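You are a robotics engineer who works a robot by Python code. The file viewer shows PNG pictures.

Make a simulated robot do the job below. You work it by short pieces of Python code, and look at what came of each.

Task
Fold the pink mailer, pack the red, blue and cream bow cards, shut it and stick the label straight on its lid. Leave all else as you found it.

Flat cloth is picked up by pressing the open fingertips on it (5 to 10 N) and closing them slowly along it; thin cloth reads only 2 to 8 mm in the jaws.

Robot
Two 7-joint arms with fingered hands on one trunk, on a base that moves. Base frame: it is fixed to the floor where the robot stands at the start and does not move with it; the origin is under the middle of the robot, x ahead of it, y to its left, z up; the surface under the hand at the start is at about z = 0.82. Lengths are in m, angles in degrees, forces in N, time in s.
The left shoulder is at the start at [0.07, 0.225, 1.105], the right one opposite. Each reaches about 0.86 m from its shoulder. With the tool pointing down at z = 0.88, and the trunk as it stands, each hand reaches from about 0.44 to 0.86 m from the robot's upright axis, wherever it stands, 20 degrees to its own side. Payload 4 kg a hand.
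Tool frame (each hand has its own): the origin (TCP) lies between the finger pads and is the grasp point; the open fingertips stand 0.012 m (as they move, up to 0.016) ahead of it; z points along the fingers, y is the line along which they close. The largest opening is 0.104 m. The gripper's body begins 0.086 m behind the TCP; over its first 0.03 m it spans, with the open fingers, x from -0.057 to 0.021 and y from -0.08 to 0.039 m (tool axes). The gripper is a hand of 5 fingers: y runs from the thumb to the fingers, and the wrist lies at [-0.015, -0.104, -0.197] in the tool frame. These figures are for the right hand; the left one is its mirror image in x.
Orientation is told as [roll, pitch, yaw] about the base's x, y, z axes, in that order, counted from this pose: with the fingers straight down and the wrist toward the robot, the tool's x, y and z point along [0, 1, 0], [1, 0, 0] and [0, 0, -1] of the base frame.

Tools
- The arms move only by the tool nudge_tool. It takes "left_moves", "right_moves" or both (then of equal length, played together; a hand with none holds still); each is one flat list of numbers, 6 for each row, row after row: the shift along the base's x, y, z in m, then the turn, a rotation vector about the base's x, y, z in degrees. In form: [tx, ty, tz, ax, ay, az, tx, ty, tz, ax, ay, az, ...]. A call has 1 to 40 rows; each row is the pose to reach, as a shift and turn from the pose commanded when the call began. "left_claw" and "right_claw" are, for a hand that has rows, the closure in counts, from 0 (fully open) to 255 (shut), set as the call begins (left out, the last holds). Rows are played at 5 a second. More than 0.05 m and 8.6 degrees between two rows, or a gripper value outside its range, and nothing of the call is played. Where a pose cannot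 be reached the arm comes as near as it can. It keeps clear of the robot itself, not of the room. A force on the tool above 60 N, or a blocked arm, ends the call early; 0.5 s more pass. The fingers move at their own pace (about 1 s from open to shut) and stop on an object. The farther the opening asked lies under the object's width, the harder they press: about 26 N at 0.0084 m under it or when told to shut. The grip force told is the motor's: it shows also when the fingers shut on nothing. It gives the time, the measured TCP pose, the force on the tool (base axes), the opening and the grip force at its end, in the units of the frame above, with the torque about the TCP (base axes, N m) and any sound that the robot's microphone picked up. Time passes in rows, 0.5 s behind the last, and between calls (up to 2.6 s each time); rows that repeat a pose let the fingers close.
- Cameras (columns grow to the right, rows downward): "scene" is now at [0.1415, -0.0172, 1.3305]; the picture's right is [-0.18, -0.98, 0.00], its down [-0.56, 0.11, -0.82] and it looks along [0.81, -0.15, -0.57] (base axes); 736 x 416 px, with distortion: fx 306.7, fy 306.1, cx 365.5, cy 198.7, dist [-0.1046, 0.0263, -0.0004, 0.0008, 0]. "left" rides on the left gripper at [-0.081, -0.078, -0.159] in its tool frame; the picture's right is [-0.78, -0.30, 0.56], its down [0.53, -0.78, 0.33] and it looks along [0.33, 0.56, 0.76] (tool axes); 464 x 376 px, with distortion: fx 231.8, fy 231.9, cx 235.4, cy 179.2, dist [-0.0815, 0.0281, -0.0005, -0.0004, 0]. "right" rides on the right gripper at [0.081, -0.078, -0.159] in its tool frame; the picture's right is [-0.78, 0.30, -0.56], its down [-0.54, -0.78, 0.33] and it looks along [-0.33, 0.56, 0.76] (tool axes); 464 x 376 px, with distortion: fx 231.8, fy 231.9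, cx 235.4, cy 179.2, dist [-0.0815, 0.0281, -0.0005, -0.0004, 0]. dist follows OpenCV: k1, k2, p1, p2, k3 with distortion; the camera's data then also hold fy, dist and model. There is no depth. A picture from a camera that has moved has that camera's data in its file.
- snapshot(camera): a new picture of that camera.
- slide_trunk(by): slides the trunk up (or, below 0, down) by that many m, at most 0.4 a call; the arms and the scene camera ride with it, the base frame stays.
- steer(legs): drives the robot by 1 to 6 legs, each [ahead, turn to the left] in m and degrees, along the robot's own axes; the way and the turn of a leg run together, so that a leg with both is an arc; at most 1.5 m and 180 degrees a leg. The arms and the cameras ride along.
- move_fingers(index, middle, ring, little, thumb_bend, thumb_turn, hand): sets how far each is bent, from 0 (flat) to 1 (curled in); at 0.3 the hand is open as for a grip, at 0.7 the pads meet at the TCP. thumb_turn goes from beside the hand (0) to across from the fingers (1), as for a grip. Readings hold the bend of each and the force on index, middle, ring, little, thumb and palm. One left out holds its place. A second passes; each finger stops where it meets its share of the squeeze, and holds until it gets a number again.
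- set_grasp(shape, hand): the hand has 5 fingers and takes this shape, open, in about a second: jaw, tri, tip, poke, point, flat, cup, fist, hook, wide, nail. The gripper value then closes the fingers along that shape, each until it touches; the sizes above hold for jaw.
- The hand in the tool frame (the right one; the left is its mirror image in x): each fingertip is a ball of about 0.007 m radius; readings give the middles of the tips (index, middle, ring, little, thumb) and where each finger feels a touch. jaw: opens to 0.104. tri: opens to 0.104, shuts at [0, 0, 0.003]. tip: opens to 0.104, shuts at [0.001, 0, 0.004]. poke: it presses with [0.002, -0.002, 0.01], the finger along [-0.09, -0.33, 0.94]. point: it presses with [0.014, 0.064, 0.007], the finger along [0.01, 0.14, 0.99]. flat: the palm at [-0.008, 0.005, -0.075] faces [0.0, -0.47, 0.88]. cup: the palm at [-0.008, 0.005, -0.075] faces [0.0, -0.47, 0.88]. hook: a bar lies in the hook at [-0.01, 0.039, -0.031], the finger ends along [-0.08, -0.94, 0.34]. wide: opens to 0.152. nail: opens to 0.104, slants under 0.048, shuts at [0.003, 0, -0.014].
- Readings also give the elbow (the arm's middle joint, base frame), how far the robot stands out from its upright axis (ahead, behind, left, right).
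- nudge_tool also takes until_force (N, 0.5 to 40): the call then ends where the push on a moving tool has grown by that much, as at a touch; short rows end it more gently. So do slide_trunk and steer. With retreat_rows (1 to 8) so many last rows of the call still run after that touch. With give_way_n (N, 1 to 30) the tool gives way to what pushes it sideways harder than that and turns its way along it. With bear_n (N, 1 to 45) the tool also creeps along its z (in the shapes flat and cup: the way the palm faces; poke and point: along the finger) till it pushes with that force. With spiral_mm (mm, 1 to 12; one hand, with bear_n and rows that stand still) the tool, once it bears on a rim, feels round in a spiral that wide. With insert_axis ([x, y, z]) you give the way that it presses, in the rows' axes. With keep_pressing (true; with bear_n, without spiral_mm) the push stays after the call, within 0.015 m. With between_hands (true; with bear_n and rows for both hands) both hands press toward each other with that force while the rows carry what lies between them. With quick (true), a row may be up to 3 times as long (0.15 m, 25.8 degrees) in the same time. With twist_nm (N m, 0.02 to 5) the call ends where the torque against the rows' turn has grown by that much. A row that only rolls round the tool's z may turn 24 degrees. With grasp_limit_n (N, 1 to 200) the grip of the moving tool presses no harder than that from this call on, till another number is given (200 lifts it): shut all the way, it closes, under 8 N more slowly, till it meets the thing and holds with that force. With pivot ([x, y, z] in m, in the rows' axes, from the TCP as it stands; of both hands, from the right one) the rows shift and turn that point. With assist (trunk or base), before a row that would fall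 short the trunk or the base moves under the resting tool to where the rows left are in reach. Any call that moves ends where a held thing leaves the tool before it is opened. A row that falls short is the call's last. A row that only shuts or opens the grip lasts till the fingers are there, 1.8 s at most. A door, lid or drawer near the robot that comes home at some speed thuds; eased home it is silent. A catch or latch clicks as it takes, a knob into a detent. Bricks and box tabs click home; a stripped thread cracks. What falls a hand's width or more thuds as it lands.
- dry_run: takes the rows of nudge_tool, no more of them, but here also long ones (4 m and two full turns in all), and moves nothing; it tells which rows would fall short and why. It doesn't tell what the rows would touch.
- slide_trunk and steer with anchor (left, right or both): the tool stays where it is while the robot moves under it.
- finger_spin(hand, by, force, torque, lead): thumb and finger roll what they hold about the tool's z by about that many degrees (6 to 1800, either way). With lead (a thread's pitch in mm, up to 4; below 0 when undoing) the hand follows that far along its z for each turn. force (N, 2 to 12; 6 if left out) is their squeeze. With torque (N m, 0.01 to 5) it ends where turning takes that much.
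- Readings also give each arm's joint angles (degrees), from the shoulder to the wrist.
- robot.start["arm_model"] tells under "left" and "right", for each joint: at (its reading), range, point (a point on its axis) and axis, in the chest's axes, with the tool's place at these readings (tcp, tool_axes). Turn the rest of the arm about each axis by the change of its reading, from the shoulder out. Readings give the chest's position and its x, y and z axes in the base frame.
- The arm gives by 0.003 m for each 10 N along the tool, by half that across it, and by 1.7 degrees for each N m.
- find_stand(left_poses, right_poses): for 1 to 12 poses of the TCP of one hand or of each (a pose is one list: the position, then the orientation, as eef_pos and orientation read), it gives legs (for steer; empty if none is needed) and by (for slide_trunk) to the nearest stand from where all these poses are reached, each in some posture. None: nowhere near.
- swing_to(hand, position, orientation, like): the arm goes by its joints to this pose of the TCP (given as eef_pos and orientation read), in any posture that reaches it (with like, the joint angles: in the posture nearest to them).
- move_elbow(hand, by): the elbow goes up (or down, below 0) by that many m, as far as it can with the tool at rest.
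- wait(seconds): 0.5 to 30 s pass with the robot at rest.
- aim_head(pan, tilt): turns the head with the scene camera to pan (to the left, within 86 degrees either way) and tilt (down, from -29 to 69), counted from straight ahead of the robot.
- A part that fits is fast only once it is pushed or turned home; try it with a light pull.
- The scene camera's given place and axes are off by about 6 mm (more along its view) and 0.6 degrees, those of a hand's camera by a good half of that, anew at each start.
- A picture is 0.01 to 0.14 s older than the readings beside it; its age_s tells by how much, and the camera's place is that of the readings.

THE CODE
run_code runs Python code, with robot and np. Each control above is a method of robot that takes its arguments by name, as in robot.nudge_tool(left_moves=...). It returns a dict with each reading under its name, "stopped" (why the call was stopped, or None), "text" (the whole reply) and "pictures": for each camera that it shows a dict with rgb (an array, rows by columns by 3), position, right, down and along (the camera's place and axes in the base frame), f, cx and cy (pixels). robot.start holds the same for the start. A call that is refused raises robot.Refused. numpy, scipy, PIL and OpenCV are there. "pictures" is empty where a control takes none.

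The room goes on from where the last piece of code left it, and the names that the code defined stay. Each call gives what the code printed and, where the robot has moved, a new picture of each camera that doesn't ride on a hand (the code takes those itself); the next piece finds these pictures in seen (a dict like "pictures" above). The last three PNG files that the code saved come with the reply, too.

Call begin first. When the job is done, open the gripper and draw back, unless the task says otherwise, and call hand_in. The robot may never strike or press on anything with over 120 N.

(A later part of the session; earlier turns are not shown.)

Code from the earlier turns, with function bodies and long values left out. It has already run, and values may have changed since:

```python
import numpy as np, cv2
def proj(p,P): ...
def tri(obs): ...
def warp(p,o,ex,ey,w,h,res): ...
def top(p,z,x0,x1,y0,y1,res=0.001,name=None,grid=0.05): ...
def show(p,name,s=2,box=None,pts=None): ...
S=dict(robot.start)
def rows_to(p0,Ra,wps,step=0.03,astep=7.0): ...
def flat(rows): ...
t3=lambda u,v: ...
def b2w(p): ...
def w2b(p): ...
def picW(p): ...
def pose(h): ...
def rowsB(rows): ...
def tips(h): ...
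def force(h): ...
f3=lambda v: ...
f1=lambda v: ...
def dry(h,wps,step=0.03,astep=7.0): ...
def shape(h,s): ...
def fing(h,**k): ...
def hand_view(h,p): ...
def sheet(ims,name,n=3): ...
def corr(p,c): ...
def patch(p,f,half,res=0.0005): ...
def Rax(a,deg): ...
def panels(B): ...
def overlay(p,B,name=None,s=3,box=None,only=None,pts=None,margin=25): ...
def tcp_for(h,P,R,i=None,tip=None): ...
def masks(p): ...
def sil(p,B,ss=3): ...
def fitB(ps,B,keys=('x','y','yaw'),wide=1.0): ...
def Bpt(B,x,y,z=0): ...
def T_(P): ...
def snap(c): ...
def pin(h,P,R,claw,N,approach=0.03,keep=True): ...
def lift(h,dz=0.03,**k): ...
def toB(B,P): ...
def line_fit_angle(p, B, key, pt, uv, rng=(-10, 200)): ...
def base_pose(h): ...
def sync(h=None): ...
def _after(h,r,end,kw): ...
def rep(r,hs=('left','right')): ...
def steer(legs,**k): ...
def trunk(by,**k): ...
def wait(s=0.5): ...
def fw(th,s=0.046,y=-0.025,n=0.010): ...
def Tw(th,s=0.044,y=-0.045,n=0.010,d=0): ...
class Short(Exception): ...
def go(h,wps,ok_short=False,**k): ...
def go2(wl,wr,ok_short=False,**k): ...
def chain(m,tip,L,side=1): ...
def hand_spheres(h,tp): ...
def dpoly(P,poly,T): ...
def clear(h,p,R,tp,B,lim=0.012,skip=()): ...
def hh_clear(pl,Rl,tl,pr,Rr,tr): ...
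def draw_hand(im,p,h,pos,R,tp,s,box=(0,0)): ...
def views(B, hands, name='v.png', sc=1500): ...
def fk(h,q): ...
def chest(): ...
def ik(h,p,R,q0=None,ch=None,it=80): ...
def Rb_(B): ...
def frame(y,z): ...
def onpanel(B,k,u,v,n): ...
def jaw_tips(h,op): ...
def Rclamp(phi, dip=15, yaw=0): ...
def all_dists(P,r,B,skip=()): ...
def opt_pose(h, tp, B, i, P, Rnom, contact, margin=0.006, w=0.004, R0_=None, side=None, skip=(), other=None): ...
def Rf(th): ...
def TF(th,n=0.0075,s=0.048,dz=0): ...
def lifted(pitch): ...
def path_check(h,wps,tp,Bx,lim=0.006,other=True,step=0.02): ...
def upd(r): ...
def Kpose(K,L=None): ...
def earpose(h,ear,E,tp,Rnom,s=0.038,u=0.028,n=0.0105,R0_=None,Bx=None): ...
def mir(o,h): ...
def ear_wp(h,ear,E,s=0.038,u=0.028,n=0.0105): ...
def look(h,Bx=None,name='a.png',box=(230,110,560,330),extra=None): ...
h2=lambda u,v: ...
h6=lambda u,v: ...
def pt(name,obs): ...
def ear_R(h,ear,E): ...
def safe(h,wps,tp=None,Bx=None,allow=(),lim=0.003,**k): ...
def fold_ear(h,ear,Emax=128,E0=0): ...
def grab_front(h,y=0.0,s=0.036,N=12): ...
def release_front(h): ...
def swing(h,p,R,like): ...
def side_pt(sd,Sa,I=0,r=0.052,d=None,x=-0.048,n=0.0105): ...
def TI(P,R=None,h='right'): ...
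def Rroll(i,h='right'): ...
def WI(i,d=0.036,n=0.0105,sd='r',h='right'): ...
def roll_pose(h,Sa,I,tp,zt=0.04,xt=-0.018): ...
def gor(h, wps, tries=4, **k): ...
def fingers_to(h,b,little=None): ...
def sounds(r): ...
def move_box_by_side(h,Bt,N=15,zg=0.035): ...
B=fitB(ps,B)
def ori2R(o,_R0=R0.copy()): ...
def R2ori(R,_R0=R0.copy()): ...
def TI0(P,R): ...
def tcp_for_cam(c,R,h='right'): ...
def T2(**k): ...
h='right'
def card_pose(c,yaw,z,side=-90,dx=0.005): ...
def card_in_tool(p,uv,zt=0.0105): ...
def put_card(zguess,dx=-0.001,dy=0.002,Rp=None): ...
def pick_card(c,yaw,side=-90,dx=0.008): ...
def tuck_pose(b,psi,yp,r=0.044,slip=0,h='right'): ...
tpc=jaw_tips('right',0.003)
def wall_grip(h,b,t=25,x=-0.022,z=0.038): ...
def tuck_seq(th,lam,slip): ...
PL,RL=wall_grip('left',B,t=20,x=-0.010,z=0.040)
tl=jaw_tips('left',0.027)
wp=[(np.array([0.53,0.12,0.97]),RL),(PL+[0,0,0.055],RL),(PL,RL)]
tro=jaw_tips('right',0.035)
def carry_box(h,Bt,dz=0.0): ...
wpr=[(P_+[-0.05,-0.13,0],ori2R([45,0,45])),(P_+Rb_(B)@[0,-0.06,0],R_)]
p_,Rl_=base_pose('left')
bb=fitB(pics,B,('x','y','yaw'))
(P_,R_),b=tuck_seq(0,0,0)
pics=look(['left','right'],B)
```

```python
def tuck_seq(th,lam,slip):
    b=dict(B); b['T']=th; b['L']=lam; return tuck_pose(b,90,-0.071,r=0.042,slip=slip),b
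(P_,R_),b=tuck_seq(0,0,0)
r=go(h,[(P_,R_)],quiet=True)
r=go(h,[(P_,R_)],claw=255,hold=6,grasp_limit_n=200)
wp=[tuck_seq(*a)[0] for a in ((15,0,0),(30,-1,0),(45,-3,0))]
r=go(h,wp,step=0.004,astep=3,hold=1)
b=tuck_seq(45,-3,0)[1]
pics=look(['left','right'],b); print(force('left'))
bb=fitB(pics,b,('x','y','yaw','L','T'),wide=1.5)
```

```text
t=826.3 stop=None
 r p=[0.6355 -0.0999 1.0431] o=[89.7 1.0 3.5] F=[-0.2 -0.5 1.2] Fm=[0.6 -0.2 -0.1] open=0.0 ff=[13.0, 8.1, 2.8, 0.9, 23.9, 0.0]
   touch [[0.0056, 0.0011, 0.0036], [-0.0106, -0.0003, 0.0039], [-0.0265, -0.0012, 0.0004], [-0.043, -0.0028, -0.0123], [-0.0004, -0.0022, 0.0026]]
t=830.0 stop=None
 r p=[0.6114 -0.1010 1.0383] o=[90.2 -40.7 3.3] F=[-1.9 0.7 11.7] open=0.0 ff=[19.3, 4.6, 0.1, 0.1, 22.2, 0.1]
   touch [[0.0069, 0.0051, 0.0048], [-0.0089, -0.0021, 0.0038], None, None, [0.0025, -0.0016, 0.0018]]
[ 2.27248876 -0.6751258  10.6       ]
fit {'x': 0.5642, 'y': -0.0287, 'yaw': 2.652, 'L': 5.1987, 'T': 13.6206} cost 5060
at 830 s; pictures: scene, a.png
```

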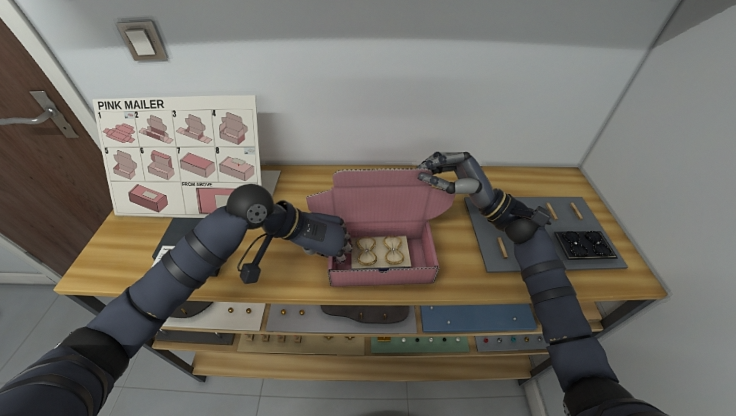

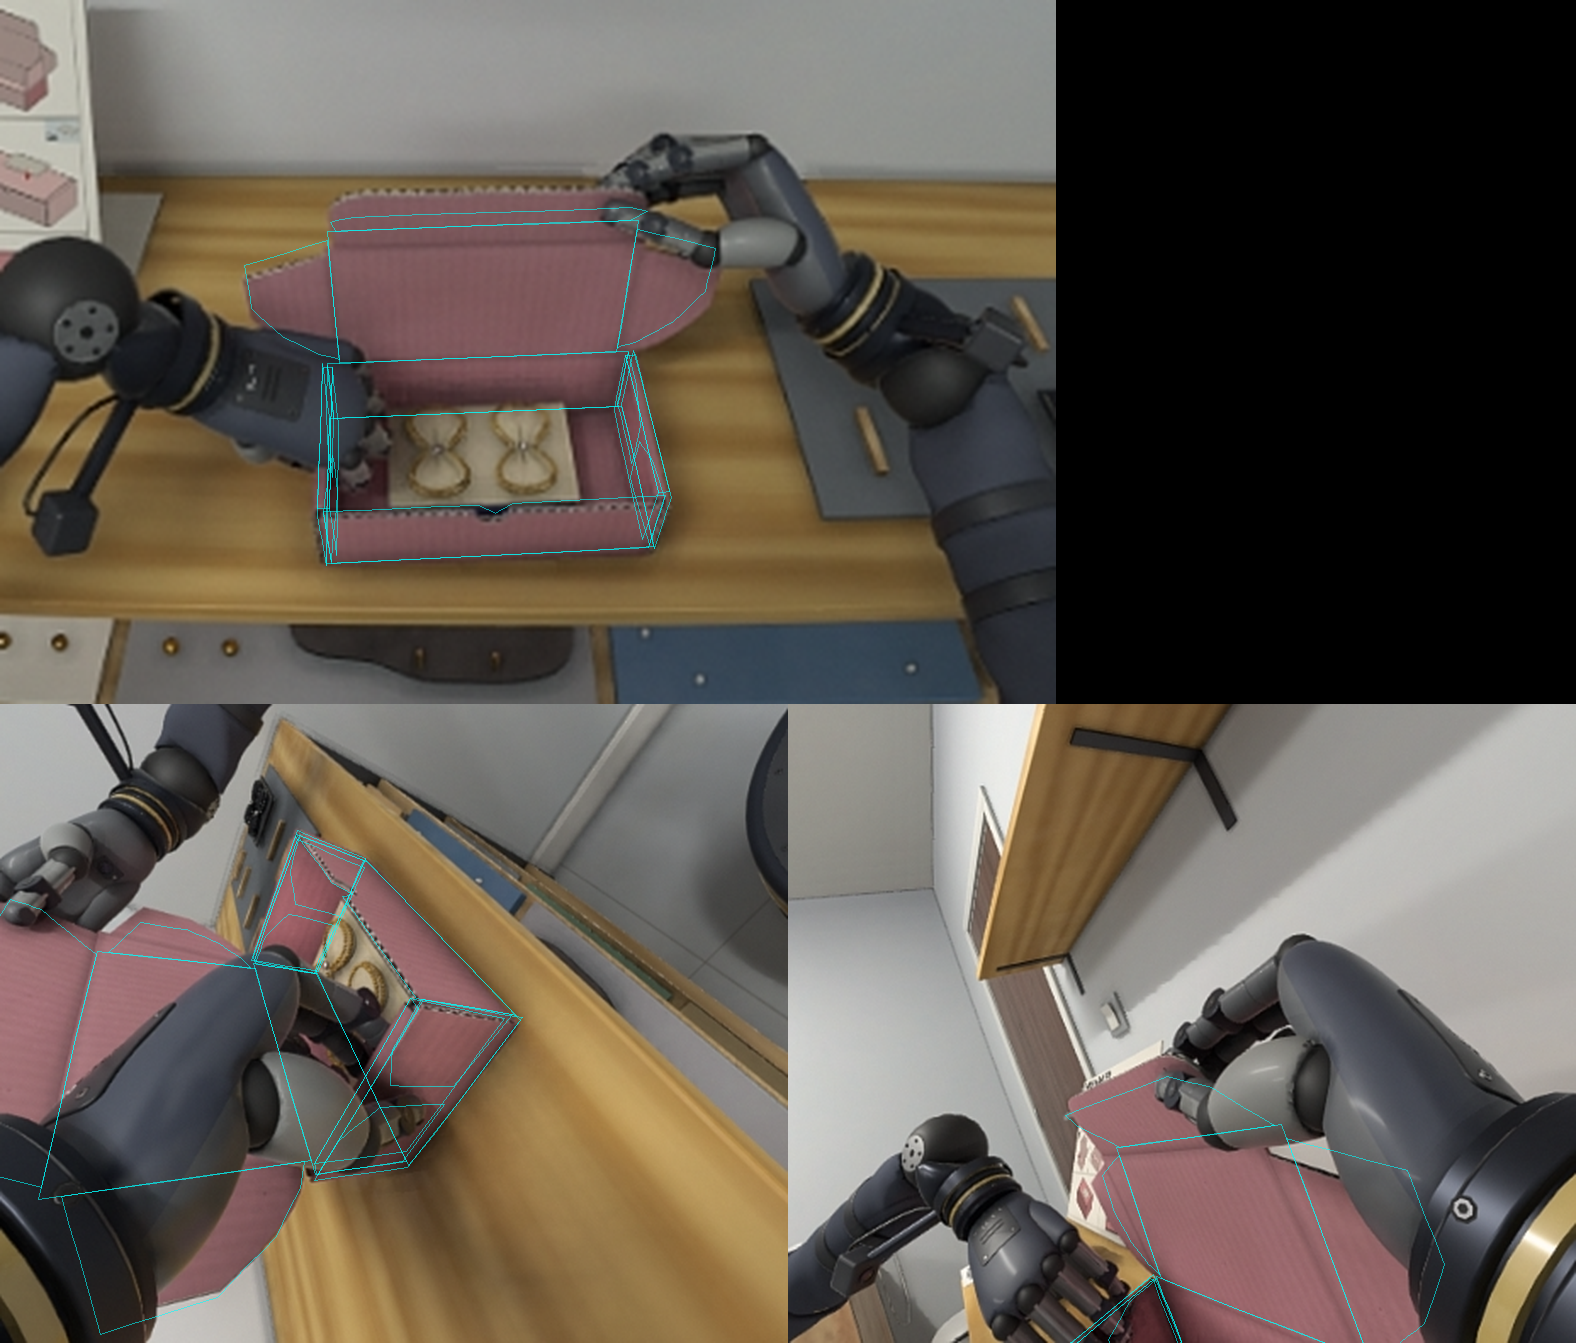

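```python
for a in ((52,-4,0),(58,-5,0),(64,-6,0)):
    r=go(h,[tuck_seq(*a)[0]],step=0.003,astep=3,hold=2)
    if force(h)[2]>18: break
b=tuck_seq(*a)[1]
pics=look(['left','right'],b); print(force('left'))
bb=fitB(pics,b,('x','y','yaw','L','T'),wide=1.5)
```

```text
t=831.0 stop=None
 r p=[0.6098 -0.1008 1.0367] o=[90.8 -46.9 3.0] F=[-2.2 -0.6 12.3] Fm=[-2.4 0.3 13.6] open=0.0 ff=[22.1, 4.9, 0.0, 0.0, 23.9, 0.0]
   touch [[0.0078, 0.006, 0.0052], [-0.0101, -0.0022, 0.0027], None, None, [0.0018, -0.0013, 0.0018]]
t=832.1 stop=None
 r p=[0.6094 -0.1015 1.0337] o=[90.6 -51.7 3.0] F=[-1.9 0.0 10.6] Fm=[-1.9 0.7 11.6] open=0.0 ff=[19.9, 8.2, 1.3, 0.0, 25.0, 0.1]
   touch [[0.0082, 0.0053, 0.0045], [-0.008, -0.0017, 0.0042], [-0.0248, -0.0074, -0.0026], None, [0.0008, -0.0009, 0.0012]]
t=833.0 stop=None
 r p=[0.6079 -0.1011 1.0296] o=[90.3 -57.0 3.0] F=[-1.3 -1.9 11.4] Fm=[-1.8 -1.7 11.6] open=0.0 ff=[18.6, 8.3, 3.7, 0.1, 24.1, 0.0]
   touch [[0.0073, 0.004, 0.0051], [-0.0093, -0.0009, 0.0038], [-0.0256, -0.0051, -0.0014], None, [0.0007, -0.0015, 0.0018]]
[ 1.78371071 -0.26148826  8.2       ]
fit {'x': 0.5641, 'y': -0.0289, 'yaw': 2.9546, 'L': -1.8272, 'T': 48.6505} cost 4928
at 833 s; pictures: scene, a.png
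```

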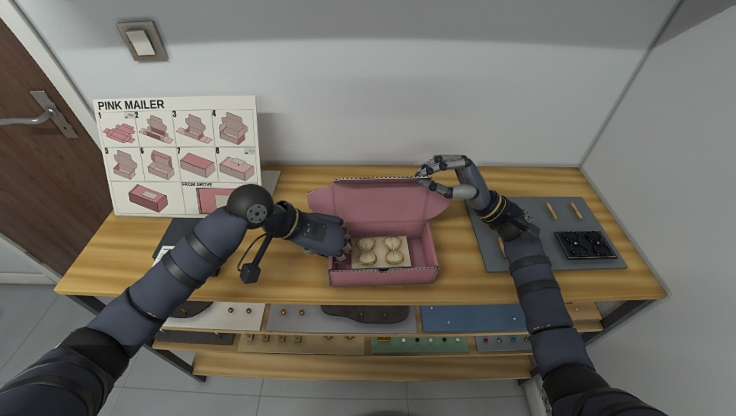

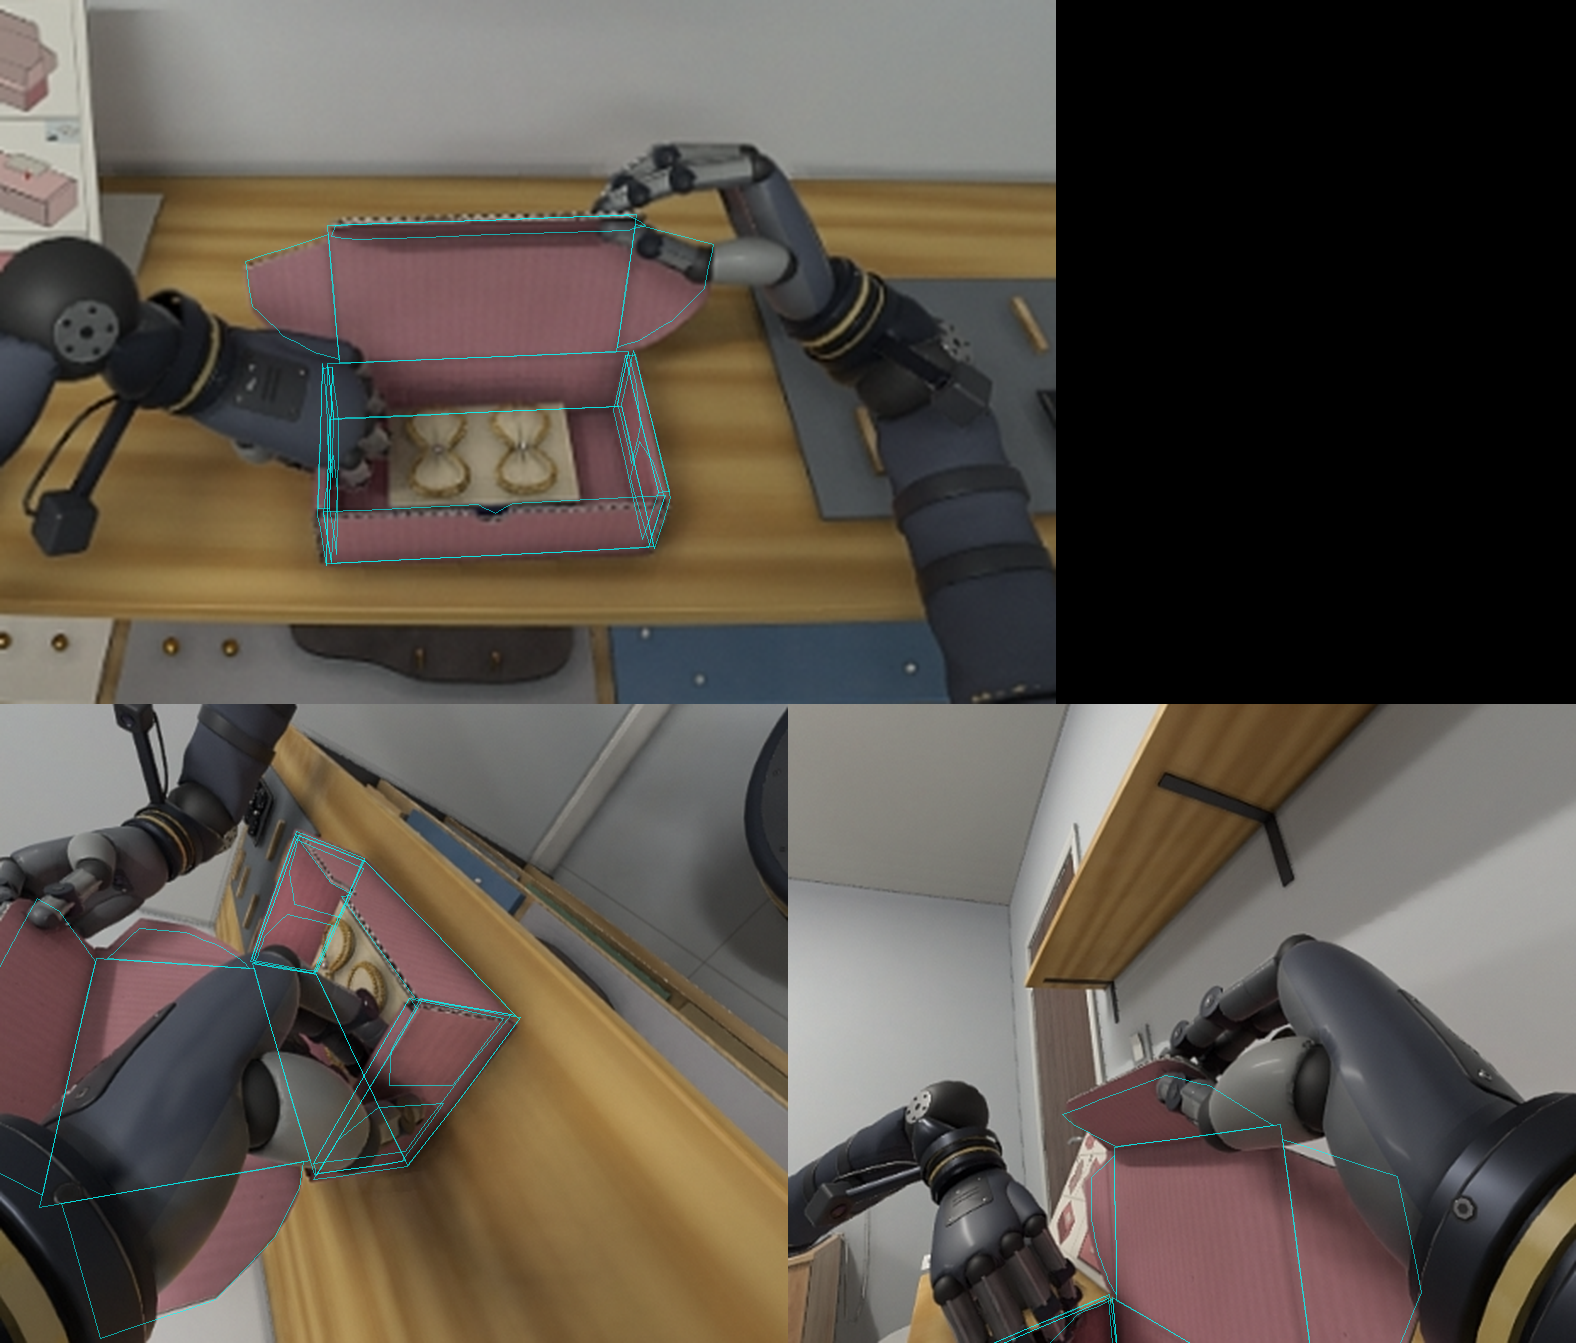

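```python
for a in ((76,-8,0),(88,-10,0),(100,-12,0)):
    r=go(h,[tuck_seq(*a)[0]],step=0.003,astep=3,hold=2)
    if force(h)[2]>18: break
b=tuck_seq(*a)[1]
pics=look(['left','right'],b); print(force('left'),S['right_joint angles'])
bb=fitB(pics,b,('x','y','yaw','L','T'),wide=1.5)
```

```text
t=834.3 stop=None
 r p=[0.6098 -0.1021 1.0224] o=[90.6 -67.3 2.9] F=[-1.1 -1.2 10.6] Fm=[-1.4 -1.2 10.4] open=0.0 ff=[17.3, 6.8, 6.4, 0.1, 23.1, 0.0]
   touch [[0.0081, 0.0049, 0.0048], [-0.0096, -0.001, 0.0044], [-0.0249, -0.0038, -0.0017], None, [0.0008, -0.0014, 0.0017]]
t=835.9 stop=None
 r p=[0.6127 -0.1011 1.0130] o=[90.9 -77.1 2.7] F=[-0.5 0.3 8.6] Fm=[-0.6 -0.1 8.9] open=0.0 ff=[15.6, 7.4, 7.3, 0.0, 22.8, 0.0]
   touch [[0.007, 0.0032, 0.0042], [-0.0107, 0.0002, 0.0034], [-0.0265, -0.0029, -0.0006], None, [-0.0004, -0.0014, 0.0019]]
t=837.1 stop=None
 r p=[0.6150 -0.1017 1.0041] o=[95.7 -87.2 -2.4] F=[0.0 -0.1 7.1] Fm=[-0.3 -0.1 7.6] open=0.0 ff=[16.0, 7.3, 6.5, 0.2, 22.7, 0.0]
   touch [[0.0061, 0.0028, 0.0047], [-0.0103, -0.0005, 0.0033], [-0.0255, -0.0018, -0.0011], None, [-0.0003, -0.001, 0.0027]]
[ 0.13663366 -0.17700634  8.9       ] [35.0, 9.6, -2.3, 50.4, 136.2, -96.2, -87.2]
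fit {'x': 0.5641, 'y': -0.0293, 'yaw': 3.2709, 'L': -12.3169, 'T': 91.5376} cost 5178
at 837 s; pictures: scene, a.png
```

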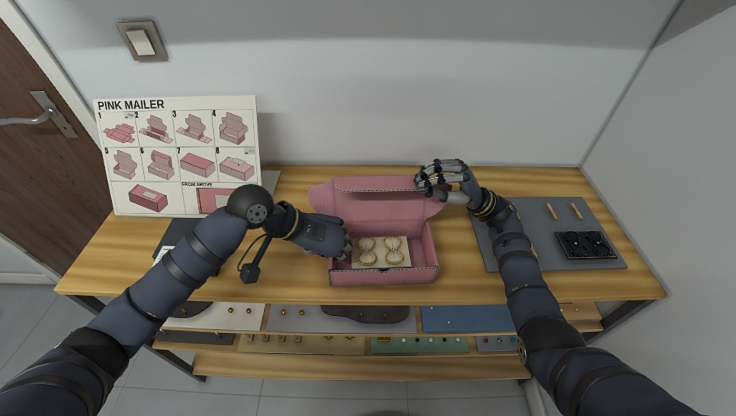

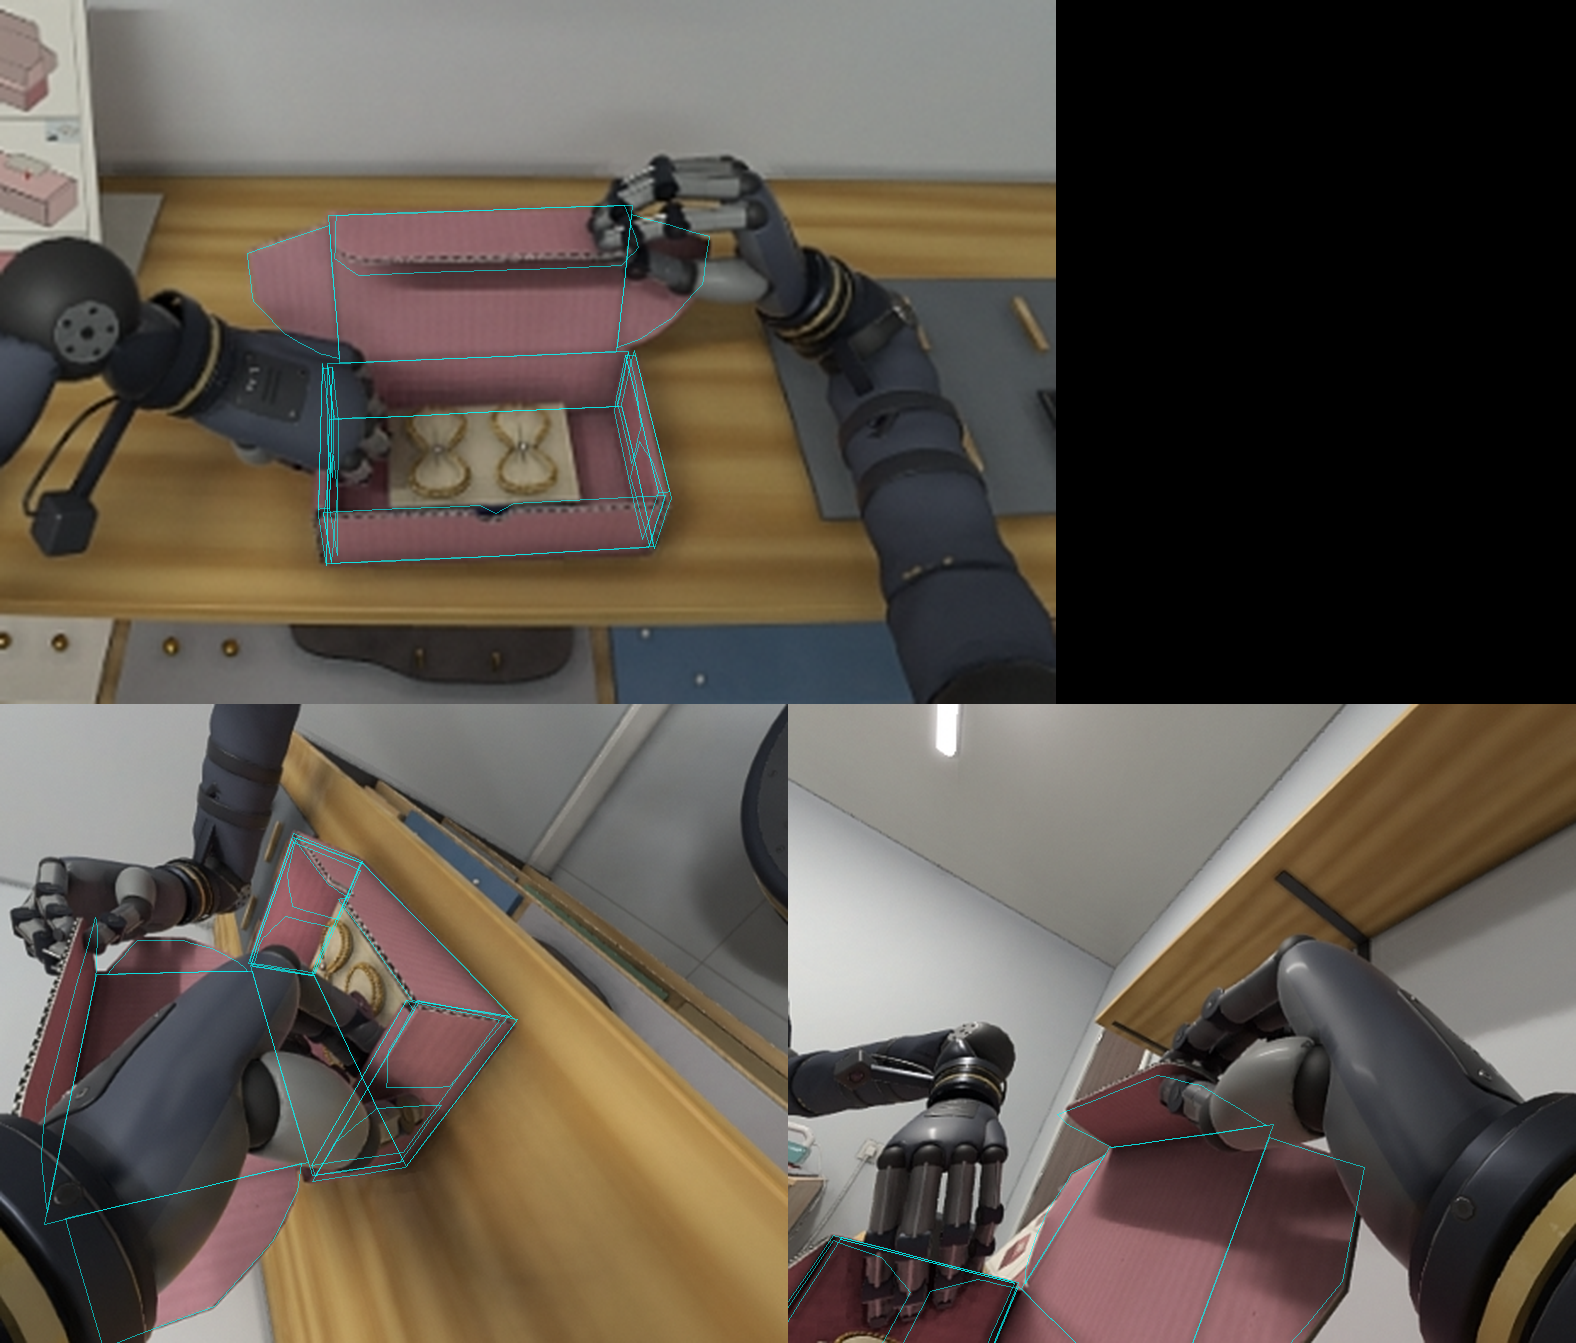

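```python
a=(114,-14,2)
print(clear(h,*tuck_seq(*a)[0],tpc,tuck_seq(*a)[1],0.02,skip=('T',)))
r=go(h,[tuck_seq(*a)[0]],step=0.003,astep=3,hold=3)
b=tuck_seq(106,-14,0)[1]
pics=look(['left','right'],b); print(force('left'),S['right_joint angles'])
bb=fitB(pics,b,('x','y','yaw','L','T'),wide=1.5)
for a in ((100,-9,0),(88,-4,0),(76,0,0)):
    r=go(h,[tuck_seq(*a)[0]],step=0.004,astep=4,hold=2)
b=tuck_seq(76,0,0)[1]
pics=look(['left','right'],b,name='b.png')
bb=fitB(pics,b,('x','y','yaw','L','T'),wide=1.5)
```

```text
{'L': ('little_tip', 3), 'Wr': ('palm', 5), 'mat': ('wrist', 4)}
t=838.6 stop=None
 r p=[0.6192 -0.1006 0.9956] o=[-91.8 -82.8 -175.0] F=[-0.7 -0.6 7.2] Fm=[-1.0 -0.3 7.7] open=0.0 ff=[15.9, 7.2, 6.8, 0.7, 23.3, 0.0]
   touch [[0.0059, 0.0034, 0.0041], [-0.0096, 0.0005, 0.0045], [-0.0258, -0.002, -0.0008], [-0.0401, -0.0044, -0.0124], [-0.0006, -0.0007, 0.0014]]
[-0.39064878  0.43288974  7.7       ] [41.9, 8.8, -2.8, 37.5, 134.2, -106.6, -99.6]
fit {'x': 0.5654, 'y': -0.0275, 'yaw': 3.6904, 'L': -13.0515, 'T': 105.442} cost 5274
<string>:20: UserWarning: Gimbal lock detected. Setting third angle to zero since it is not possible to uniquely determine all angles.
t=840.3 stop=None
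 r p=[0.6101 -0.1023 1.0034] o=[93.6 -90.0 0.0] F=[-1.2 -0.0 5.2] Fm=[-0.4 -0.2 5.0] open=0.0 ff=[15.4, 6.1, 5.7, 0.5, 22.7, 0.1]
   touch [[0.0062, 0.002, 0.0036], [-0.0099, -0.0003, 0.0048], [-0.0269, -0.002, -0.0019], [-0.0415, -0.0038, -0.0133], [-0.0005, -0.0016, 0.0016]]
t=841.4 stop=None
 r p=[0.5989 -0.1014 1.0092] o=[91.6 -83.3 2.0] F=[0.5 1.8 4.5] Fm=[0.6 1.2 4.3] open=0.0 ff=[14.7, 5.8, 6.1, 0.7, 23.0, 0.0]
   touch [[0.0065, 0.0013, 0.0042], [-0.0103, -0.0003, 0.0047], [-0.028, -0.0014, -0.0022], [-0.0421, -0.0033, -0.0127], [-0.0005, -0.0014, 0.0034]]
t=842.5 stop=None
 r p=[0.5941 -0.1022 1.0140] o=[90.5 -75.4 3.0] F=[0.6 -1.2 2.7] Fm=[0.8 -0.4 2.6] open=0.0 ff=[14.5, 5.2, 5.6, 1.0, 23.5, 0.0]
   touch [[0.0072, 0.0005, 0.0043], [-0.0114, -0.0006, 0.0044], [-0.0266, -0.0018, -0.0016], [-0.0412, -0.003, -0.0117], [-0.0015, -0.0031, 0.0028]]
fit {'x': 0.5638, 'y': -0.0289, 'yaw': 2.993, 'L': -0.9022, 'T': 76.3209} cost 4932
at 843 s; pictures: scene, a.png, b.png
```

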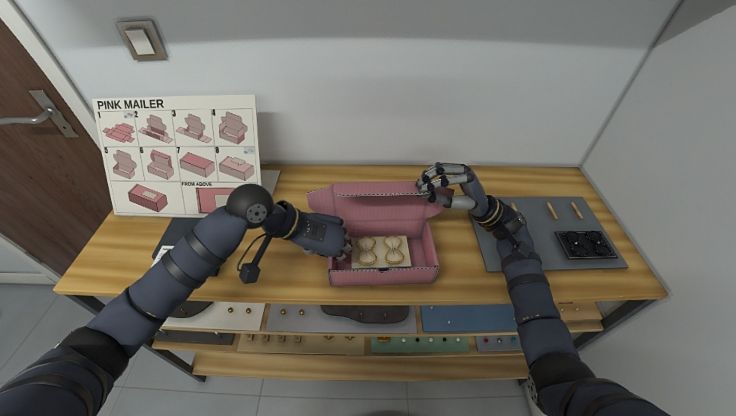

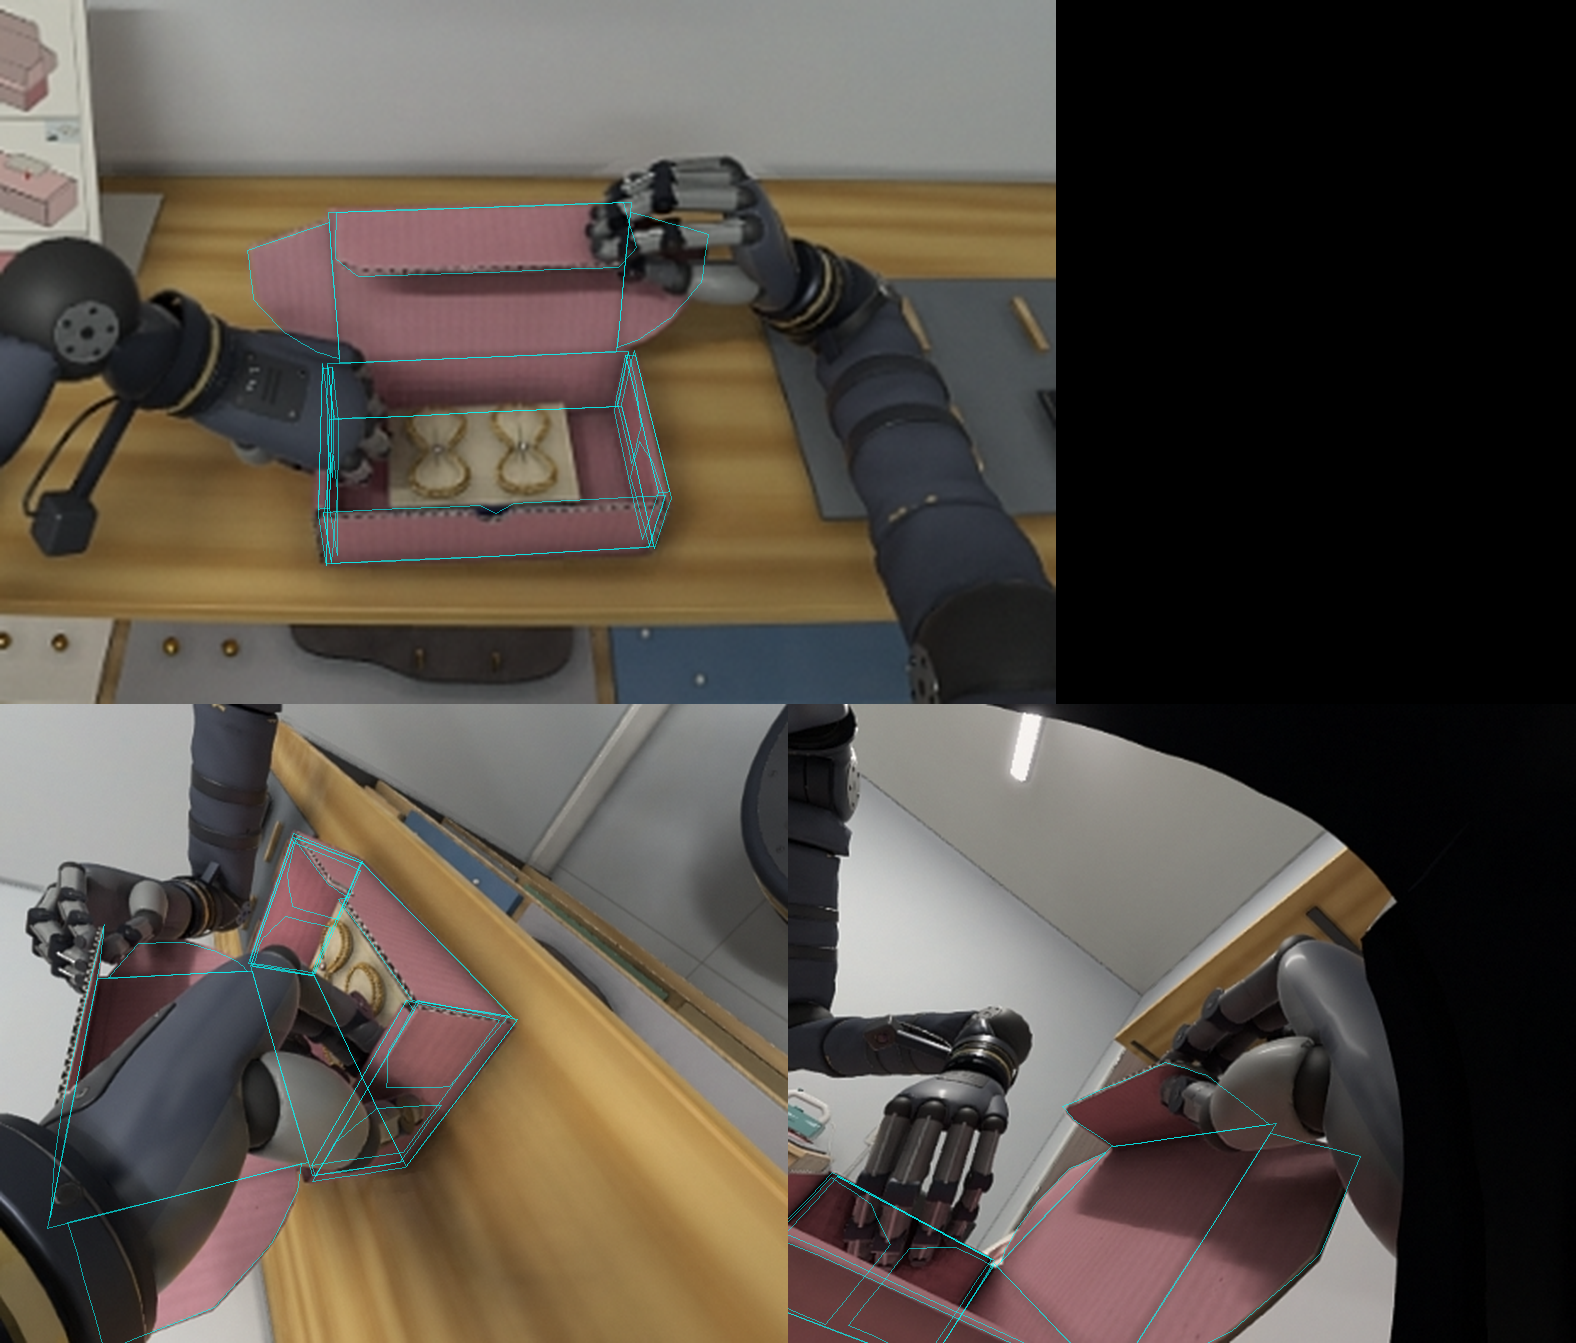

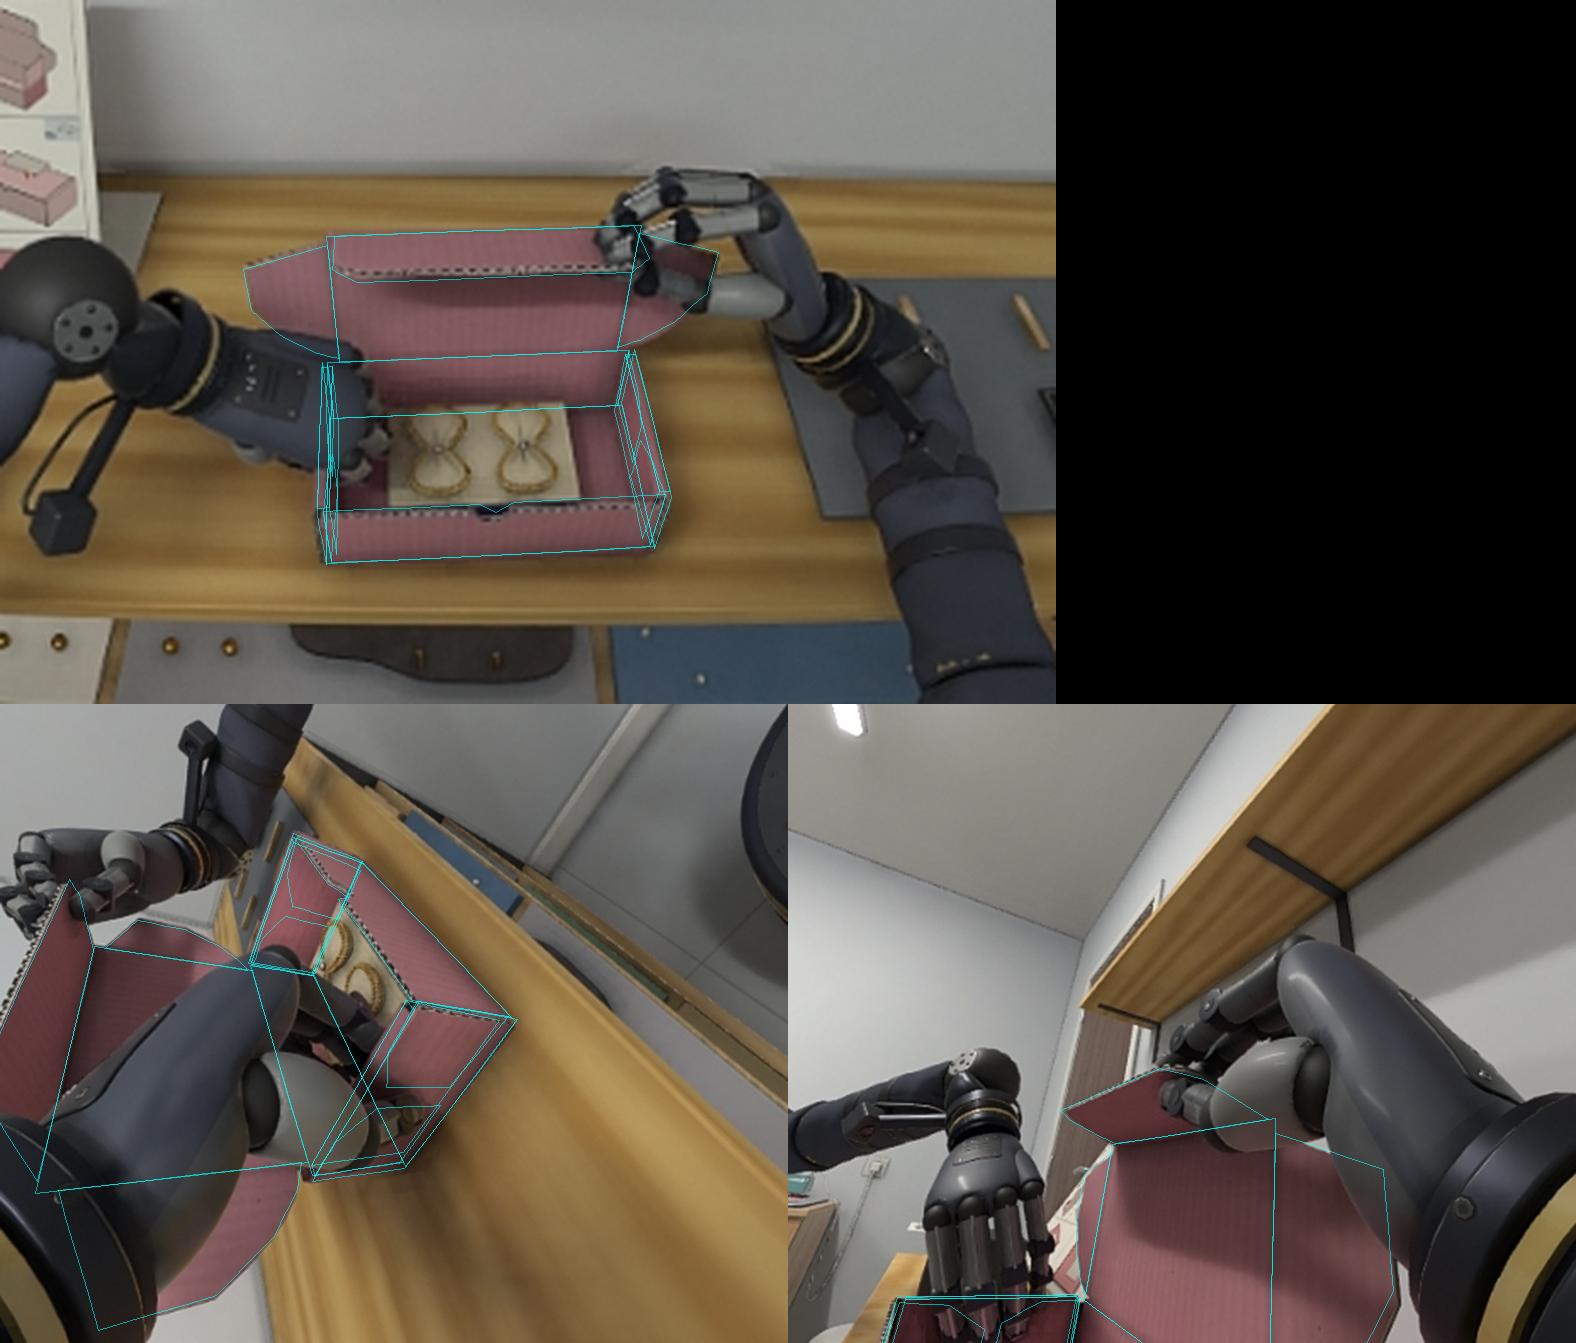

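```python
(P_,R_),b=tuck_seq(70,0,0)
r=go(h,[(P_,R_)],step=0.004,hold=1)
r=go(h,[(P_,R_)],claw=160,hold=4)
r=gor(h,[(P_+Rb_(B)@[-0.005,-0.06,0.005],R_)],step=0.012,quiet=True)
r=go(h,[(P_+Rb_(B)@[-0.01,-0.13,0.0],tuck_seq(10,0,0)[0][1])],quiet=True,hold=1)
pics=look(['left','right'],b)
bb=fitB(pics,b,('x','y','yaw','L','T'),wide=1.5)
pics=look(['left','right'],bb)
```

```text
t=843.4 stop=None
 r p=[0.5948 -0.1021 1.0188] o=[90.3 -69.3 3.5] F=[2.0 1.5 4.1] open=0.0 ff=[13.8, 5.3, 6.0, 1.9, 23.6, 0.1]
   touch [[0.0068, 0.001, 0.0034], [-0.011, -0.0009, 0.0043], [-0.0268, -0.0019, -0.002], [-0.042, -0.0029, -0.0133], [-0.0005, -0.003, 0.0035]]
t=845.7 stop=None
 r p=[0.5942 -0.1034 1.0171] o=[90.1 -68.7 3.5] F=[-0.5 -0.6 0.0] Fm=[0.0 0.1 0.8] open=0.0385 ff=[0.1, 0.0, 0.1, 0.1, 0.1, 0.0]
fit {'x': 0.5634, 'y': -0.0281, 'yaw': 2.4392, 'L': -4.5685, 'T': 69.9953} cost 5069
at 850 s; pictures: scene, a.png
```

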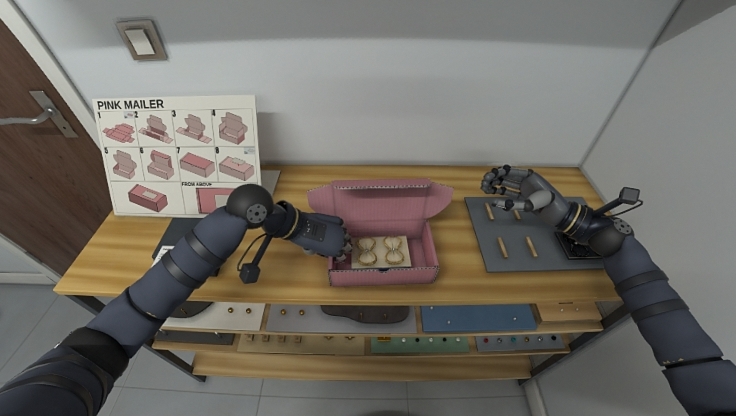

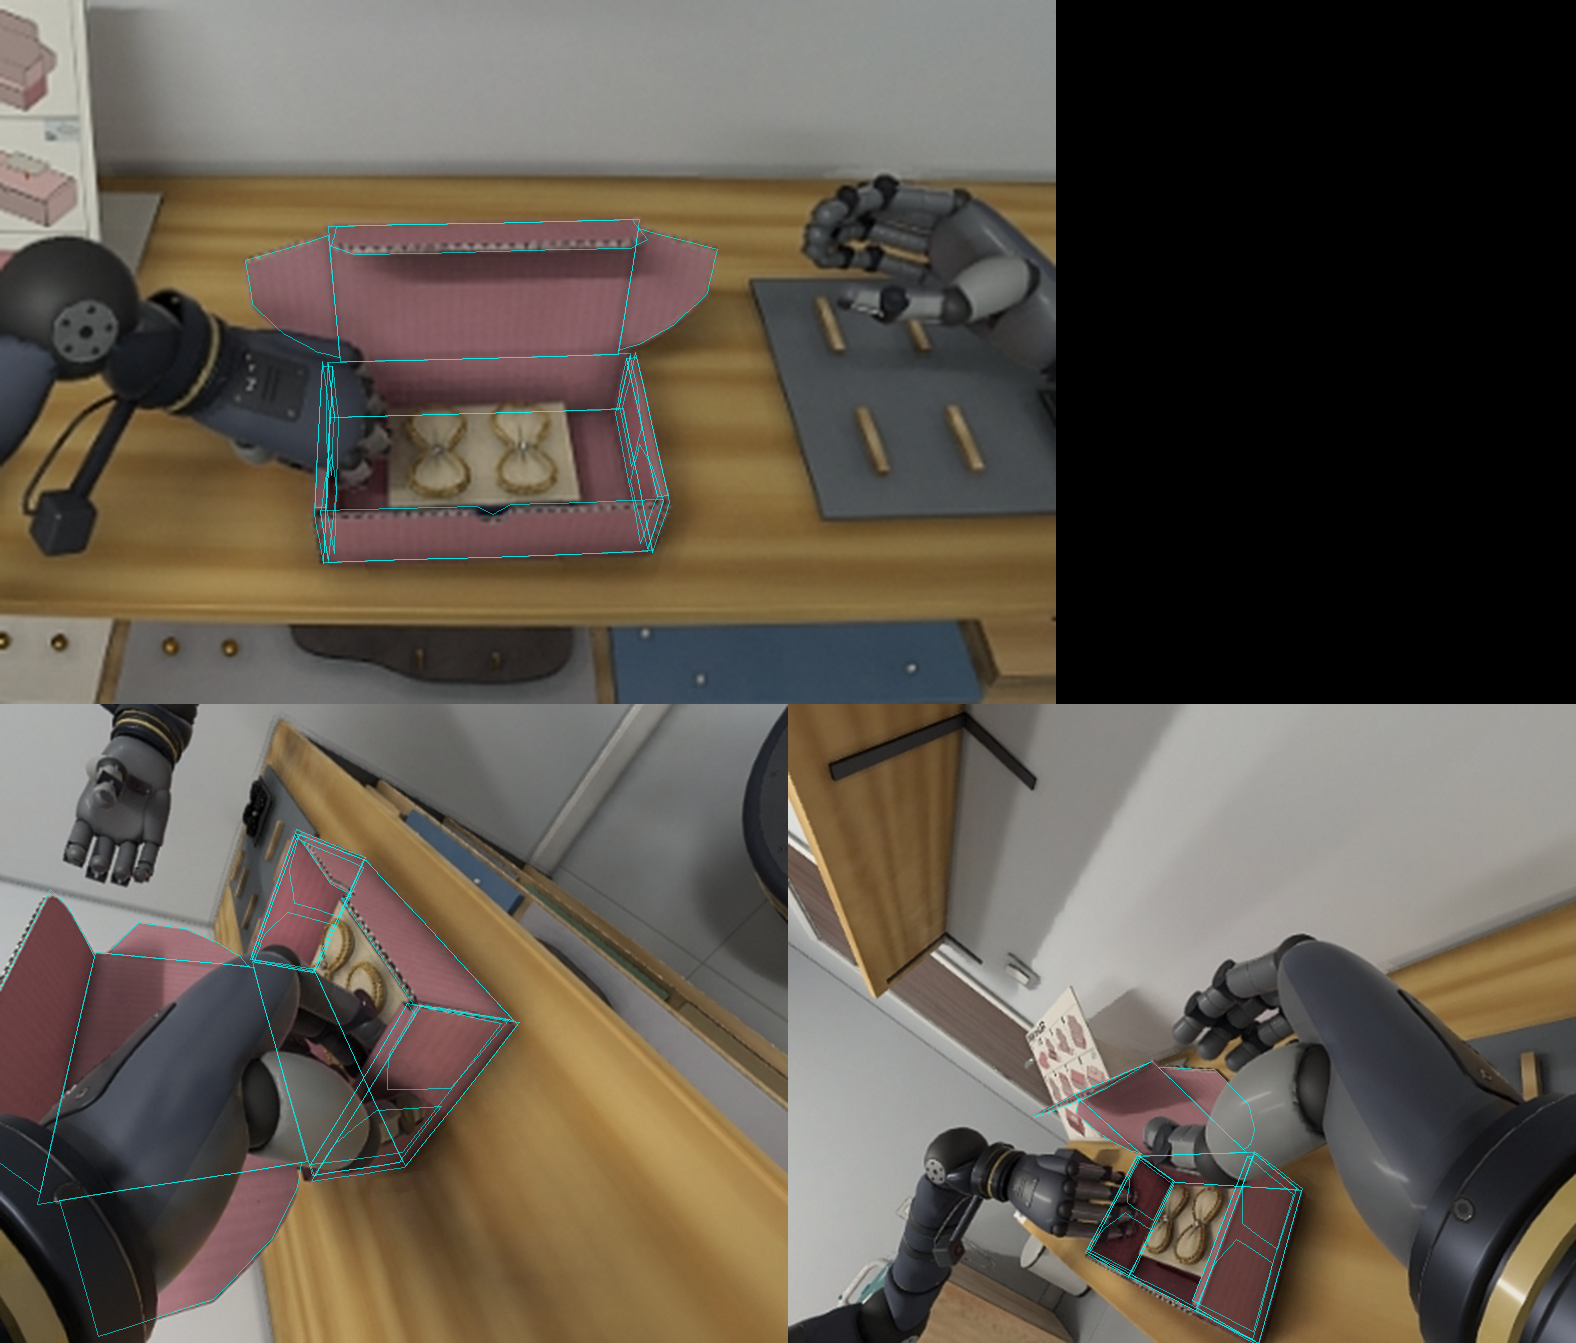

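```python
B.update({k:bb[k] for k in('x','y','L','T')}); B['yaw']=2.8
p_,R_=base_pose(h); go(h,[(p_,R_)],claw=20,hold=3,quiet=True); tpo=np.array(S['right_fingertips']); print(tpo)
def wing_pose(h,phi,tp,L0=None,beta=None,w=0.041,u=0.061,n=0.0105,lam=None):
    sd='r' if h=='right' else 'l'; sg=1 if sd=='l' else -1; L0=B['L'] if L0 is None else L0
    if lam is None: lam=24*np.clip(phi/35,0,1)*np.cos(np.radians(phi))*(1 if phi<90 else 0.6)
    b=dict(B); b['W'+sd]=phi; b['L']=L0+lam
    P=onpanel(b,'W'+sd,u,sg*w,-n)
    beta=np.interp(phi,[0,50,127],[-8,0,28]) if beta is None else beta
    bt=np.radians(beta); R=Rb_(B)@frame([np.cos(bt),sg*np.sin(bt),0],[np.sin(bt),-sg*np.cos(bt),0])
    return (P-R@tp[1],R),b
pl_,Rl_=pose('left'); tl=np.array(S['left_fingertips']); q=np.array(S['right_joint angles'])
for phi in (-15,0,20,35,50,70,90,110,128):
    (P_,R_),b=wing_pose(h,phi,tpo); q,e,el=ik(h,P_,R_,q)
    print(phi,round(b['L']),np.round(q),round(e,3),clear(h,P_,R_,tpo,b,0.01),hh_clear(pl_,Rl_,tl,P_,R_,tpo),{k:v for k,v in clear('left',pl_,Rl_,tl,b,0.015).items() if k in('L','T','Wl')})
```

```text
[[ 0.0062  0.0554  0.004 ]
 [-0.0114  0.0549  0.0042]
 [-0.0268  0.0558  0.0004]
 [-0.0426  0.0507 -0.0163]
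 [ 0.0002 -0.0562  0.0032]]
-15 -5 [ 16.  22.   4.  81. 107. -70.  10.] 0.0 {'Wr': ('index', -8)} ('middle', 'thumb_tip', 203) {}
0 -5 [ 14.  21.   7.  83. 105. -72.  11.] 0.0 {'Wr': ('index', -4)} ('middle', 'thumb_tip', 207) {}
20 8 [  7.  20.  10.  93. 104. -69.  14.] 0.0 {'Wr': ('middle_tip', 0)} ('ring', 'middle_tip', 203) {}
35 15 [  2.  19.  11.  98. 103. -66.  14.] 0.0 {'Wr': ('middle_tip', 0)} ('ring', 'middle_tip', 196) {}
50 11 [ -1.  18.  11. 101. 101. -63.  15.] 0.0 {'Wr': ('middle_tip', 0)} ('ring', 'middle_tip', 190) {}
70 4 [ -6.  17.   9. 109.  96. -52.  19.] 0.0 {'Wr': ('middle_tip', 0)} ('middle', 'thumb_tip', 168) {}
90 -5 [-10.  18.   3. 115.  88. -38.  25.] 0.0 {'Wr': ('middle_tip', 0)} ('middle', 'thumb_tip', 141) {}
110 -9 [-11.  21.  -6. 119.  70. -22.  42.] 0.0 {'Wr': ('middle_tip', 0)} ('middle', 'thumb_tip', 112) {}
128 -13 [-11.  15.  -9. 121.  46. -20.  59.] 0.0 {'Wr': ('middle_tip', 0)} ('middle', 'thumb_tip', 86) {}
at 851 s; pictures: scene
```

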